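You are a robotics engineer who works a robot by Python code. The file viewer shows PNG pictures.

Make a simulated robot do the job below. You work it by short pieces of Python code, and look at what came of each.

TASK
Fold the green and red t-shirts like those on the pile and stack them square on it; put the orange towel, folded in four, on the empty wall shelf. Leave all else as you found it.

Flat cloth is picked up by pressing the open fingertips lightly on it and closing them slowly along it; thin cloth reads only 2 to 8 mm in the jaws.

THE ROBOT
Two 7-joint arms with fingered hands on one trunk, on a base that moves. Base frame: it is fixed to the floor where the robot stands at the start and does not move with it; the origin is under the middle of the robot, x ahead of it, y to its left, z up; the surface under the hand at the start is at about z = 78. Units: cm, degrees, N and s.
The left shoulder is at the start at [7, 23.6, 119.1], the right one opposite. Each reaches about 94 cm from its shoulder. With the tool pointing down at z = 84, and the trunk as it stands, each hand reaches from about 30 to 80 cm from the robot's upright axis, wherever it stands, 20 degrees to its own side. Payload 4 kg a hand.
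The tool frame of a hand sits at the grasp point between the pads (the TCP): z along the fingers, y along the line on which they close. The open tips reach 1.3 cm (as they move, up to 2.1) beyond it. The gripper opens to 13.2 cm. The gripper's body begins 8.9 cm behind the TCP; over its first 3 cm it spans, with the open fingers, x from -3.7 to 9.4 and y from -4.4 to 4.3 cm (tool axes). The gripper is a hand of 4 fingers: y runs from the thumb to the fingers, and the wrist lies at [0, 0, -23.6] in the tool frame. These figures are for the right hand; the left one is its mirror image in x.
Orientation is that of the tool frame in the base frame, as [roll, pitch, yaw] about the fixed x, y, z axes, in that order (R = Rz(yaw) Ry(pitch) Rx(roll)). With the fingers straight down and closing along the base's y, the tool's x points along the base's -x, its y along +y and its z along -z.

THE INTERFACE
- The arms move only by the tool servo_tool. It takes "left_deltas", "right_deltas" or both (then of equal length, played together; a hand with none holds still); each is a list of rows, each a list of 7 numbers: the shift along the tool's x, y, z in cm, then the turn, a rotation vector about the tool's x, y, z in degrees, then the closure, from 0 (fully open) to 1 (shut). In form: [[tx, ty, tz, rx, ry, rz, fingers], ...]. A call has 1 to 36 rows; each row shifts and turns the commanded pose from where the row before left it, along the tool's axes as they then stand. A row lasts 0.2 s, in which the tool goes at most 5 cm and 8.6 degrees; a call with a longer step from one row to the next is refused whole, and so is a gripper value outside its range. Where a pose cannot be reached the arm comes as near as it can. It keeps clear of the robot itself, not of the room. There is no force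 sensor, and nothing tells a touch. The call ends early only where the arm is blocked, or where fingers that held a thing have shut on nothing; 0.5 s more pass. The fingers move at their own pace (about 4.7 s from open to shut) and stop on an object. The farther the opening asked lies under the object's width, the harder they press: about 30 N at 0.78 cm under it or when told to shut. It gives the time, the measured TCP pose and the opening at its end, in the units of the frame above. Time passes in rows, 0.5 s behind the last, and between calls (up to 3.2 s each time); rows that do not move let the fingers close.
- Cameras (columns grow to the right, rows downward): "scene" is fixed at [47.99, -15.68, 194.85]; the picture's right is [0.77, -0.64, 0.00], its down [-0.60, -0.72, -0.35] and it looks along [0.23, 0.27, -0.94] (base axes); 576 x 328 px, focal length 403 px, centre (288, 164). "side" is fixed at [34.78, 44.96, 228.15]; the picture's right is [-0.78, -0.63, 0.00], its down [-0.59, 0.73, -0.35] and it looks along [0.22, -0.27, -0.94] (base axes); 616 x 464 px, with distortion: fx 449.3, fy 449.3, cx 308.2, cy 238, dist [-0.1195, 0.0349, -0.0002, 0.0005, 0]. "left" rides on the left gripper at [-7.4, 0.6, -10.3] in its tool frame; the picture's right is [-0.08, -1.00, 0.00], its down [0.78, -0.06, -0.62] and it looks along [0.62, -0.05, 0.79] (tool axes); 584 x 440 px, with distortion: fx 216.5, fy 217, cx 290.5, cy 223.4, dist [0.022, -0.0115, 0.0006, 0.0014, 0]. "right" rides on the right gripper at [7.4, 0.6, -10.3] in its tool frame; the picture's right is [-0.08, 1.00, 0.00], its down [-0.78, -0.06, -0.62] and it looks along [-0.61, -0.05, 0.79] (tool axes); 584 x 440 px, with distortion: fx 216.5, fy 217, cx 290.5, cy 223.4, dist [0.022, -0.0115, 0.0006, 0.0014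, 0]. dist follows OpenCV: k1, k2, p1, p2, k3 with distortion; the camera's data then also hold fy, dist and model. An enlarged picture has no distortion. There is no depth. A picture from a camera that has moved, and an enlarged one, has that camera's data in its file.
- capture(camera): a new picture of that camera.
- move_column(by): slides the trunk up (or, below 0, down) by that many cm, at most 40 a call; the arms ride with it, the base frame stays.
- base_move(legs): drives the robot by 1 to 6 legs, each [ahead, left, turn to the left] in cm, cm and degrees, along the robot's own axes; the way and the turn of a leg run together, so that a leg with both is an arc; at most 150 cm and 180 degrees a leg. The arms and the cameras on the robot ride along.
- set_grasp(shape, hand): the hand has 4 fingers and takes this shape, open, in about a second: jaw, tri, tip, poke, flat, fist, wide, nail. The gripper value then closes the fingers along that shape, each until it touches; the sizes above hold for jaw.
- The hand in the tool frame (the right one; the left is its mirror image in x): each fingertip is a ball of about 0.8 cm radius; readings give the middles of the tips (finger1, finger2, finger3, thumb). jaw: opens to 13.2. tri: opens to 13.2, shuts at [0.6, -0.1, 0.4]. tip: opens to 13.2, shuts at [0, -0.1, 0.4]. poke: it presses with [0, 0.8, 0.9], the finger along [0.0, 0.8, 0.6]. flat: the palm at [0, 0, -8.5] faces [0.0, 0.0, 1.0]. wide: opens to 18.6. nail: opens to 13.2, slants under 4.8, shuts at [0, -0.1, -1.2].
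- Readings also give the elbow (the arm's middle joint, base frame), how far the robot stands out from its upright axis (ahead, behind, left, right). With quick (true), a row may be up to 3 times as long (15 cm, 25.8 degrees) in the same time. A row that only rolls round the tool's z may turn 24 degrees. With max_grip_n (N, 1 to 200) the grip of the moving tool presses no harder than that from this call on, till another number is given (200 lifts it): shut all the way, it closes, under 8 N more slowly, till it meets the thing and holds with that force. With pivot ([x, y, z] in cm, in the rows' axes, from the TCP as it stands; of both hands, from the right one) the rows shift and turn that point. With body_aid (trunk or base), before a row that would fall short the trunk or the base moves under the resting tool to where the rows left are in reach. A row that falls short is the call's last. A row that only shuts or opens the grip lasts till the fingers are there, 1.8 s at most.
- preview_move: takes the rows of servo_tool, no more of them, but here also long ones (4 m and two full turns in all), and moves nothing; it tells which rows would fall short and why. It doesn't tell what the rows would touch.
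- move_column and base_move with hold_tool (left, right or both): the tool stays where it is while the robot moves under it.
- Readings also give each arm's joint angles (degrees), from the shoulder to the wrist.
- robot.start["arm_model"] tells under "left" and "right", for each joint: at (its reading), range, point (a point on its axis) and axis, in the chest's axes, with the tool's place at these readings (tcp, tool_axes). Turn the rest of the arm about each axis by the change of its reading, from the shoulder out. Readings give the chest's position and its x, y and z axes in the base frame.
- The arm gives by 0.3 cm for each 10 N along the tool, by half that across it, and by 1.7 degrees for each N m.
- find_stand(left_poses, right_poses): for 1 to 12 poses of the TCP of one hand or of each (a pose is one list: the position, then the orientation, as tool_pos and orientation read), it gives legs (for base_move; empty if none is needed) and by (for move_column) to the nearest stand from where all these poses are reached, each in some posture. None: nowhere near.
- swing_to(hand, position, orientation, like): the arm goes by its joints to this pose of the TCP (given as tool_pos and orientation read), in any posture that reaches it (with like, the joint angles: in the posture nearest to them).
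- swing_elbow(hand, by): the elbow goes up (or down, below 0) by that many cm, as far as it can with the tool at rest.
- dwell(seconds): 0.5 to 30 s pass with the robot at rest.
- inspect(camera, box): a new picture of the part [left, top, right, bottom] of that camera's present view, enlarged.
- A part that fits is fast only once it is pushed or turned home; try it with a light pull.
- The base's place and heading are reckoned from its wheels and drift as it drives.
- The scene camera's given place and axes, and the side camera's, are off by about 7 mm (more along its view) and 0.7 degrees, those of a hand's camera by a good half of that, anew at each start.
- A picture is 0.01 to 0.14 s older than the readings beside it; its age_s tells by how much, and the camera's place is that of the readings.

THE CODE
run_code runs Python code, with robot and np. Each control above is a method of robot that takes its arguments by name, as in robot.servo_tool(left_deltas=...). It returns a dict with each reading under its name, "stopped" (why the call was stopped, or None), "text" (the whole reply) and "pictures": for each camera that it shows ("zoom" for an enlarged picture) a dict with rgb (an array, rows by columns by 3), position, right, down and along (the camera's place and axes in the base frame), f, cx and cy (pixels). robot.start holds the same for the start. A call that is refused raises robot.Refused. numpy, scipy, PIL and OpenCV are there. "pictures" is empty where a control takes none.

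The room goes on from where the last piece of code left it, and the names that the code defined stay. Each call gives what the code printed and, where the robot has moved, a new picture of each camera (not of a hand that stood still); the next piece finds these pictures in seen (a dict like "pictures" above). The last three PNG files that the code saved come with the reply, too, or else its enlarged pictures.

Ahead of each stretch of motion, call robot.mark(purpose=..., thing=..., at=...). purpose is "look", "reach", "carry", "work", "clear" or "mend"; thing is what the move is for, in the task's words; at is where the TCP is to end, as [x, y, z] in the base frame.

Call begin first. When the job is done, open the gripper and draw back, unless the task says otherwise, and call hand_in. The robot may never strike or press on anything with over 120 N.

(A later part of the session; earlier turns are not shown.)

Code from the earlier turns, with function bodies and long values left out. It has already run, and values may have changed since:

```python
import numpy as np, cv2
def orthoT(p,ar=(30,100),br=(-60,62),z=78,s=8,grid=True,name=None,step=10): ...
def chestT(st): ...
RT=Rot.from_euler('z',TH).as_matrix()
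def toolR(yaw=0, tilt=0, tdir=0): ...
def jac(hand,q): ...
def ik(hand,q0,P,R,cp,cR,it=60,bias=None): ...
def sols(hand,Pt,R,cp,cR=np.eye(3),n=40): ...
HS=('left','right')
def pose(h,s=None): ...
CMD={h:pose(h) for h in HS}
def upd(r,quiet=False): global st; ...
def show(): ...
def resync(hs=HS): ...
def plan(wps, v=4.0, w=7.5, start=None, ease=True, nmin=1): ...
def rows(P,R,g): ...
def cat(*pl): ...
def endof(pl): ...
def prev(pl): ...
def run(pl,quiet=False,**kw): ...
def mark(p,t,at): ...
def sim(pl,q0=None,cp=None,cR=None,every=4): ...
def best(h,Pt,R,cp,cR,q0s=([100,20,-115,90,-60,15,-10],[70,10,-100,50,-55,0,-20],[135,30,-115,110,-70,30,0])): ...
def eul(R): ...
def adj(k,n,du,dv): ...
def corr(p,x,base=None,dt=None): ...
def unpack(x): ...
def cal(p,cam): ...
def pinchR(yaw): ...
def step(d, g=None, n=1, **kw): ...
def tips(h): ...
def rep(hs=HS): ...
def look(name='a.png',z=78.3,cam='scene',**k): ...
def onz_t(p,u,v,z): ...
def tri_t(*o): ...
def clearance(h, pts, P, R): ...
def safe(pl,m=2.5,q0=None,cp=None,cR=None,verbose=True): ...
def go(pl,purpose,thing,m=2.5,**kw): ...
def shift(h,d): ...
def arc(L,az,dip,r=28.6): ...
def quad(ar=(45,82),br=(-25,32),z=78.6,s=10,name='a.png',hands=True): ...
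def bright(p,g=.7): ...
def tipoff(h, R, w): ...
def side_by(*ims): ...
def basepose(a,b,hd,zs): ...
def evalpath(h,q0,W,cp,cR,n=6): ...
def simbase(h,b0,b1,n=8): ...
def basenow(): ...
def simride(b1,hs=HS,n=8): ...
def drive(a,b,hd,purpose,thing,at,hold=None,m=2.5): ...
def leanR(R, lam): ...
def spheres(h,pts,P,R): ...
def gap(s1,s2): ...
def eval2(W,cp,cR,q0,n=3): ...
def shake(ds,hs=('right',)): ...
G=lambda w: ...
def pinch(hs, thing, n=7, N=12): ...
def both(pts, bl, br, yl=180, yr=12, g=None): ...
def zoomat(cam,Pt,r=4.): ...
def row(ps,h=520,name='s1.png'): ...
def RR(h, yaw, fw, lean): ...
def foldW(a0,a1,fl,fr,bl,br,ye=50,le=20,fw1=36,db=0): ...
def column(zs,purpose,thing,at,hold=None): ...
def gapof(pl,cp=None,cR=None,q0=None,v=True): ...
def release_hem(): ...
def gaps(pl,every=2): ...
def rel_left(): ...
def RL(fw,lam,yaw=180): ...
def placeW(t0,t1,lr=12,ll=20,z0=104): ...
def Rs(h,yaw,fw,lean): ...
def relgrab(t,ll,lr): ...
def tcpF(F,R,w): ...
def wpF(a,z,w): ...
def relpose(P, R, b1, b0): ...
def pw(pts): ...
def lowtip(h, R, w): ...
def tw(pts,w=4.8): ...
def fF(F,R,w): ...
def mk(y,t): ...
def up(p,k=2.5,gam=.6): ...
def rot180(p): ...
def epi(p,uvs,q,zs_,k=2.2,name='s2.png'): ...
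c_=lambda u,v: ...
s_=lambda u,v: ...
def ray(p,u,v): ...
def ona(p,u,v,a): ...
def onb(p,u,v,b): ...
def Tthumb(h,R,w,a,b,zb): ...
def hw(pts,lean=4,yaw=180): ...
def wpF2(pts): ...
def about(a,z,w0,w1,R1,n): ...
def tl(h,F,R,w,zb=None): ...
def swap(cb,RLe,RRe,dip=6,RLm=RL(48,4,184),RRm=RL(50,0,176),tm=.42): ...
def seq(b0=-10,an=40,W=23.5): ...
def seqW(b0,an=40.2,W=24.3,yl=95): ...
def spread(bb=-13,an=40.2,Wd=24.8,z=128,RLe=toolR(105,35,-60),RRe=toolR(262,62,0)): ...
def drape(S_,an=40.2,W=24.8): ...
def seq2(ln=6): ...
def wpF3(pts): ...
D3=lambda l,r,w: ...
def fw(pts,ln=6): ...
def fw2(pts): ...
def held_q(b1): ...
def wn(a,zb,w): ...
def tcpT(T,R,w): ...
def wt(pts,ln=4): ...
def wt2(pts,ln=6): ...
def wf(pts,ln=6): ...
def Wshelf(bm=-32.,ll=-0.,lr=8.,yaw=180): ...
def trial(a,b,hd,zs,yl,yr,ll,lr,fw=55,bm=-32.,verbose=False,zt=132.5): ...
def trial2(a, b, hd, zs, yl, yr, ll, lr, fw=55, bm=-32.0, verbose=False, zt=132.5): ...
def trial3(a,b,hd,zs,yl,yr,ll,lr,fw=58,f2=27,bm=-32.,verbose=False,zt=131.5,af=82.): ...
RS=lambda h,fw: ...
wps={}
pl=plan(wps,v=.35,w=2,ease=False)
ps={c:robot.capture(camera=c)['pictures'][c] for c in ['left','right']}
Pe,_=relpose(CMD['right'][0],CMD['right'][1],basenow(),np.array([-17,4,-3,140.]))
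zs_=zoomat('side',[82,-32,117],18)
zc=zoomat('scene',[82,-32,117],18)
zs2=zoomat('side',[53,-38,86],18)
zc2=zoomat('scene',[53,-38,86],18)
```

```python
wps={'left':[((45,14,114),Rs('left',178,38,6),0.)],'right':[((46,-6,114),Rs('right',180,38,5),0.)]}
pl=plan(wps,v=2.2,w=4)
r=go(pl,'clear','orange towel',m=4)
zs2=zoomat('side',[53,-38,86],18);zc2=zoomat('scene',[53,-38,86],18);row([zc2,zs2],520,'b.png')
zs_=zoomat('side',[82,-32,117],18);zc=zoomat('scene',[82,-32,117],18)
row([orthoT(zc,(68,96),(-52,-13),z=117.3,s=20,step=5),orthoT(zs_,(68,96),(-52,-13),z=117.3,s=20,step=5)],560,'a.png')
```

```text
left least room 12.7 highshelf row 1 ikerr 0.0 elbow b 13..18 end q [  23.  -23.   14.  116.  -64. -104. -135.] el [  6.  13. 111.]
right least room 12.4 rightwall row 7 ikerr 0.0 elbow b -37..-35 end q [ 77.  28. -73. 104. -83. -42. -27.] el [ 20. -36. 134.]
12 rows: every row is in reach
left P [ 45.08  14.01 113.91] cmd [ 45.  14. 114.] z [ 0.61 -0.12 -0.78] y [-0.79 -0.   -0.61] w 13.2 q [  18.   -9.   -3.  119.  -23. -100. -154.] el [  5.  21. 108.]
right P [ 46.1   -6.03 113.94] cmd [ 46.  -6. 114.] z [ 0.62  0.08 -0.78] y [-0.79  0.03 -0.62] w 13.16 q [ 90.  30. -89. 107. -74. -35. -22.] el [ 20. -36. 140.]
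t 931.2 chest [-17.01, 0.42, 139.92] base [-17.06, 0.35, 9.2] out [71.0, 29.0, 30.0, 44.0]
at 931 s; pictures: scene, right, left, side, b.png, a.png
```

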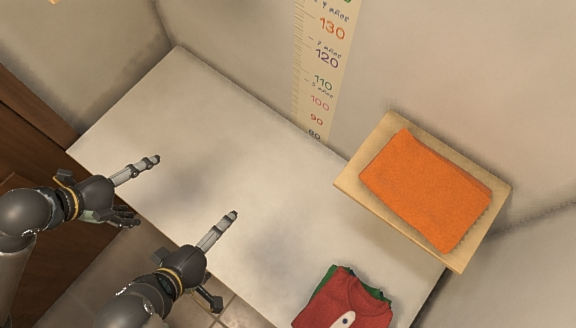

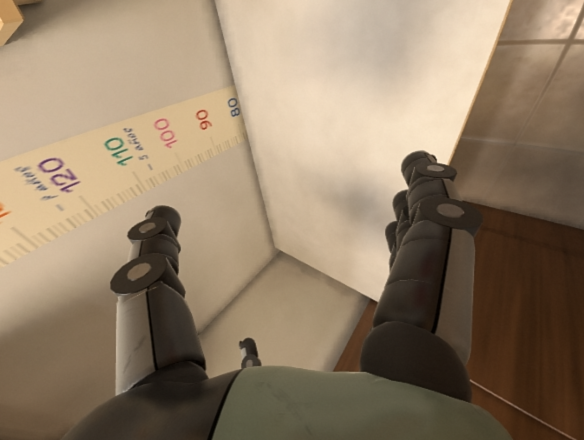

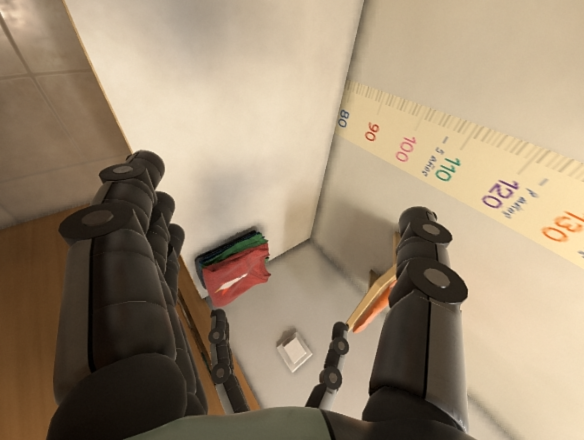

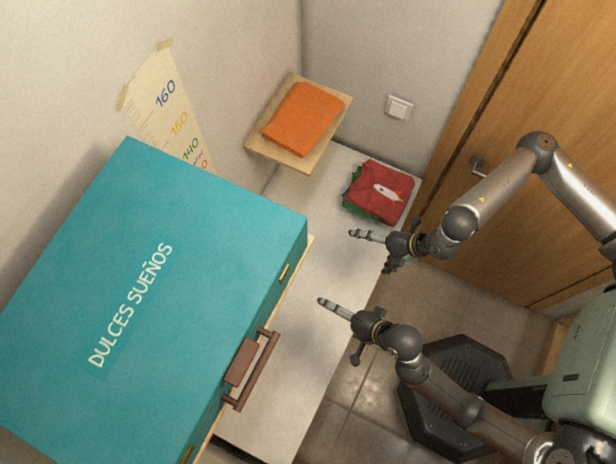

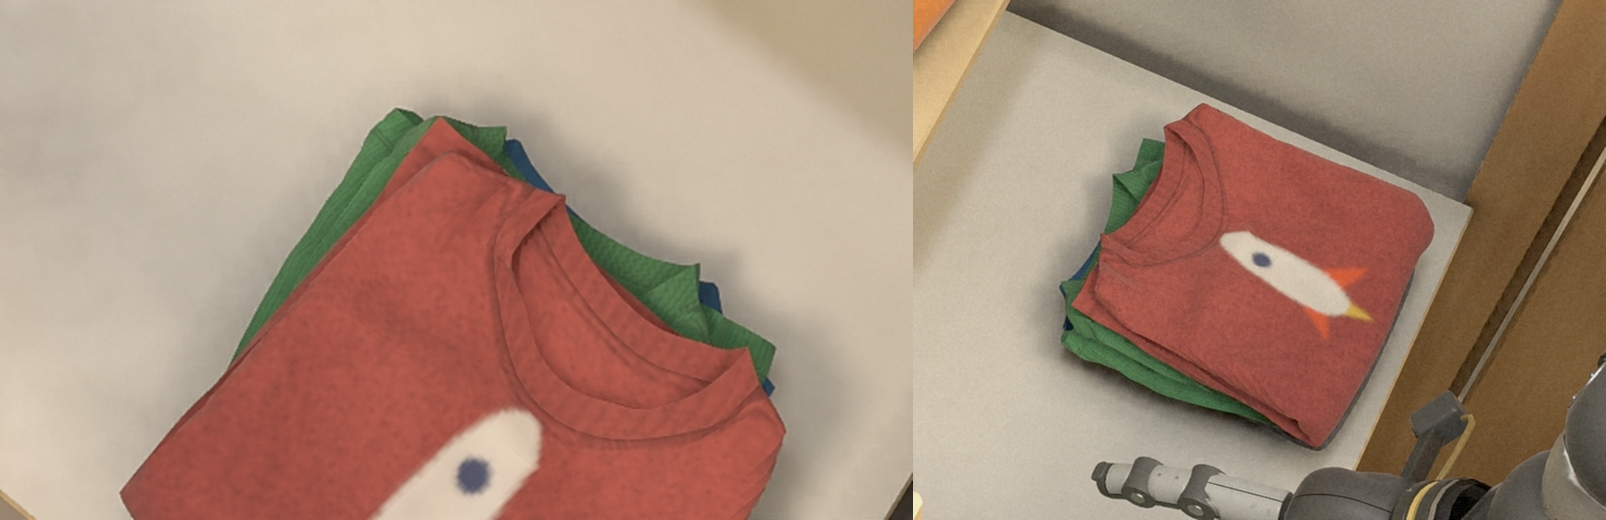

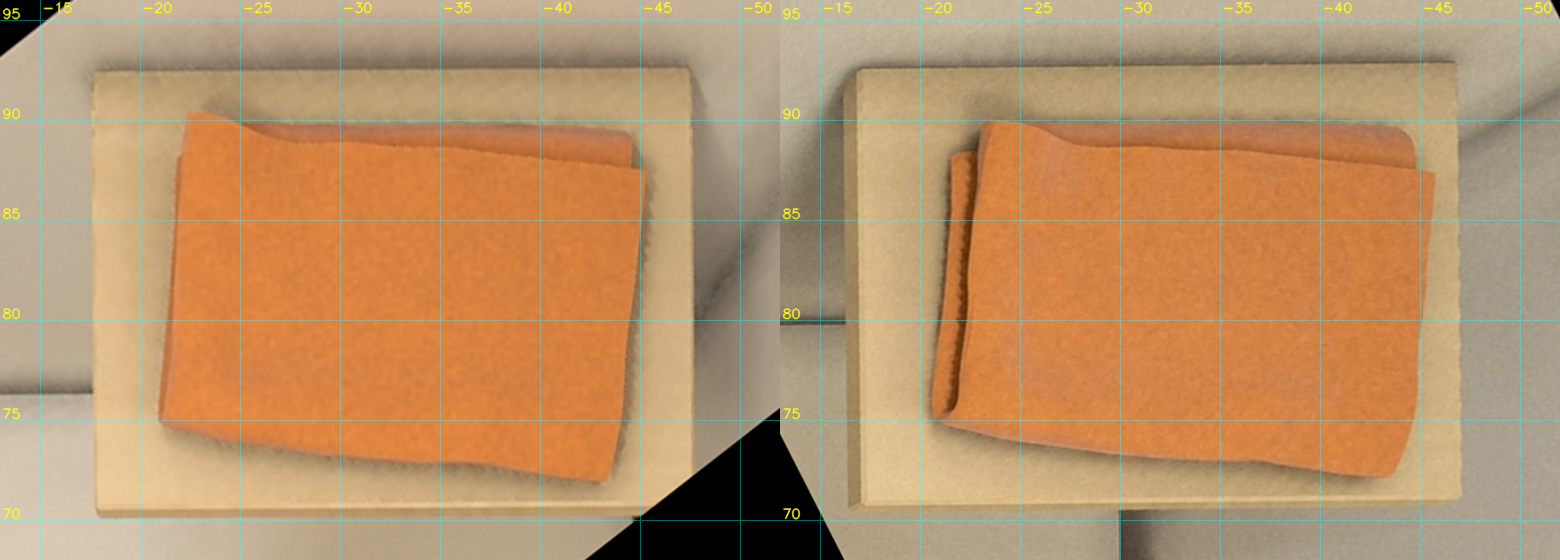

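```python
s0=robot.start['pictures'];now={c:robot.capture(camera=c)['pictures'][c] for c in ('scene','side')}
row([s0['side'],now['side']],680,'a.png');row([s0['scene'],now['scene']],500,'b.png')
zl=robot.inspect(camera='left',box=[180,205,300,325])['pictures']['zoom'];row([zl],600,'c.png')
```

```text
at 931 s; pictures: a.png, b.png, c.png
```

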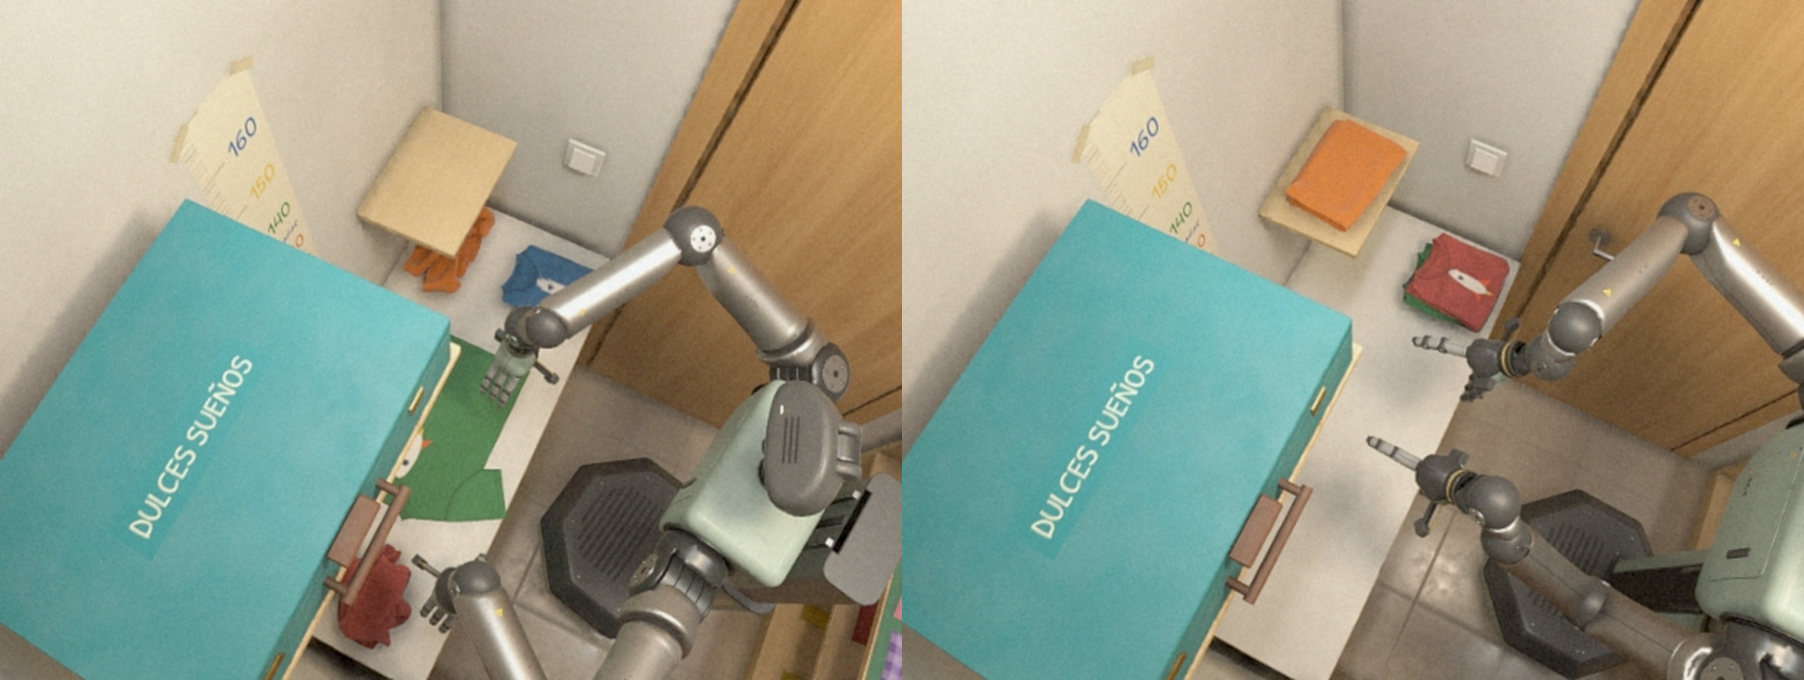

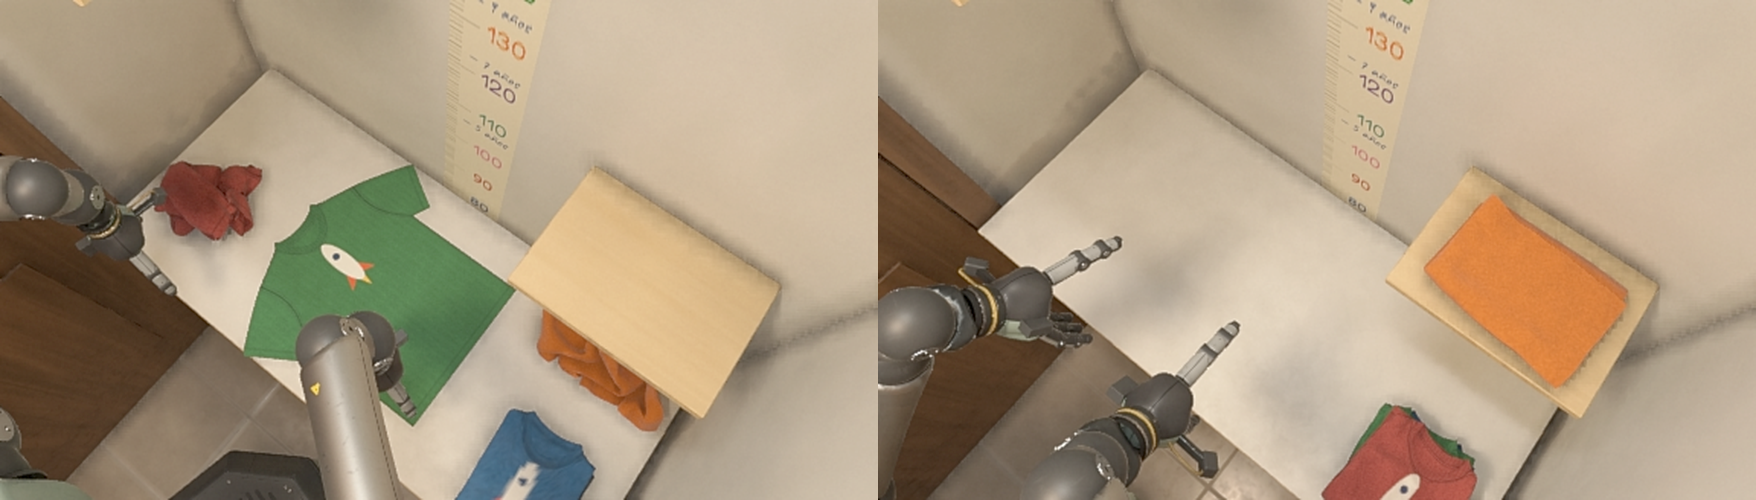

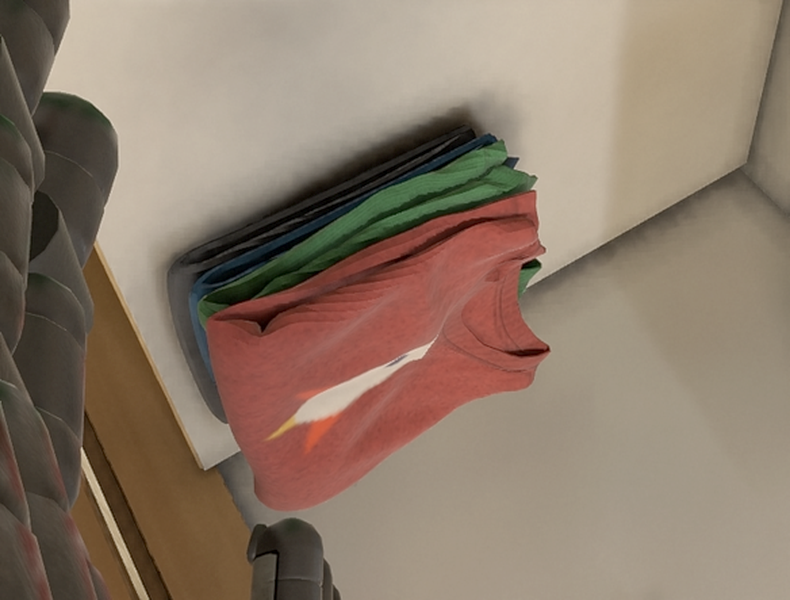

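Request:
hand_in()

```text
Handed in.
```

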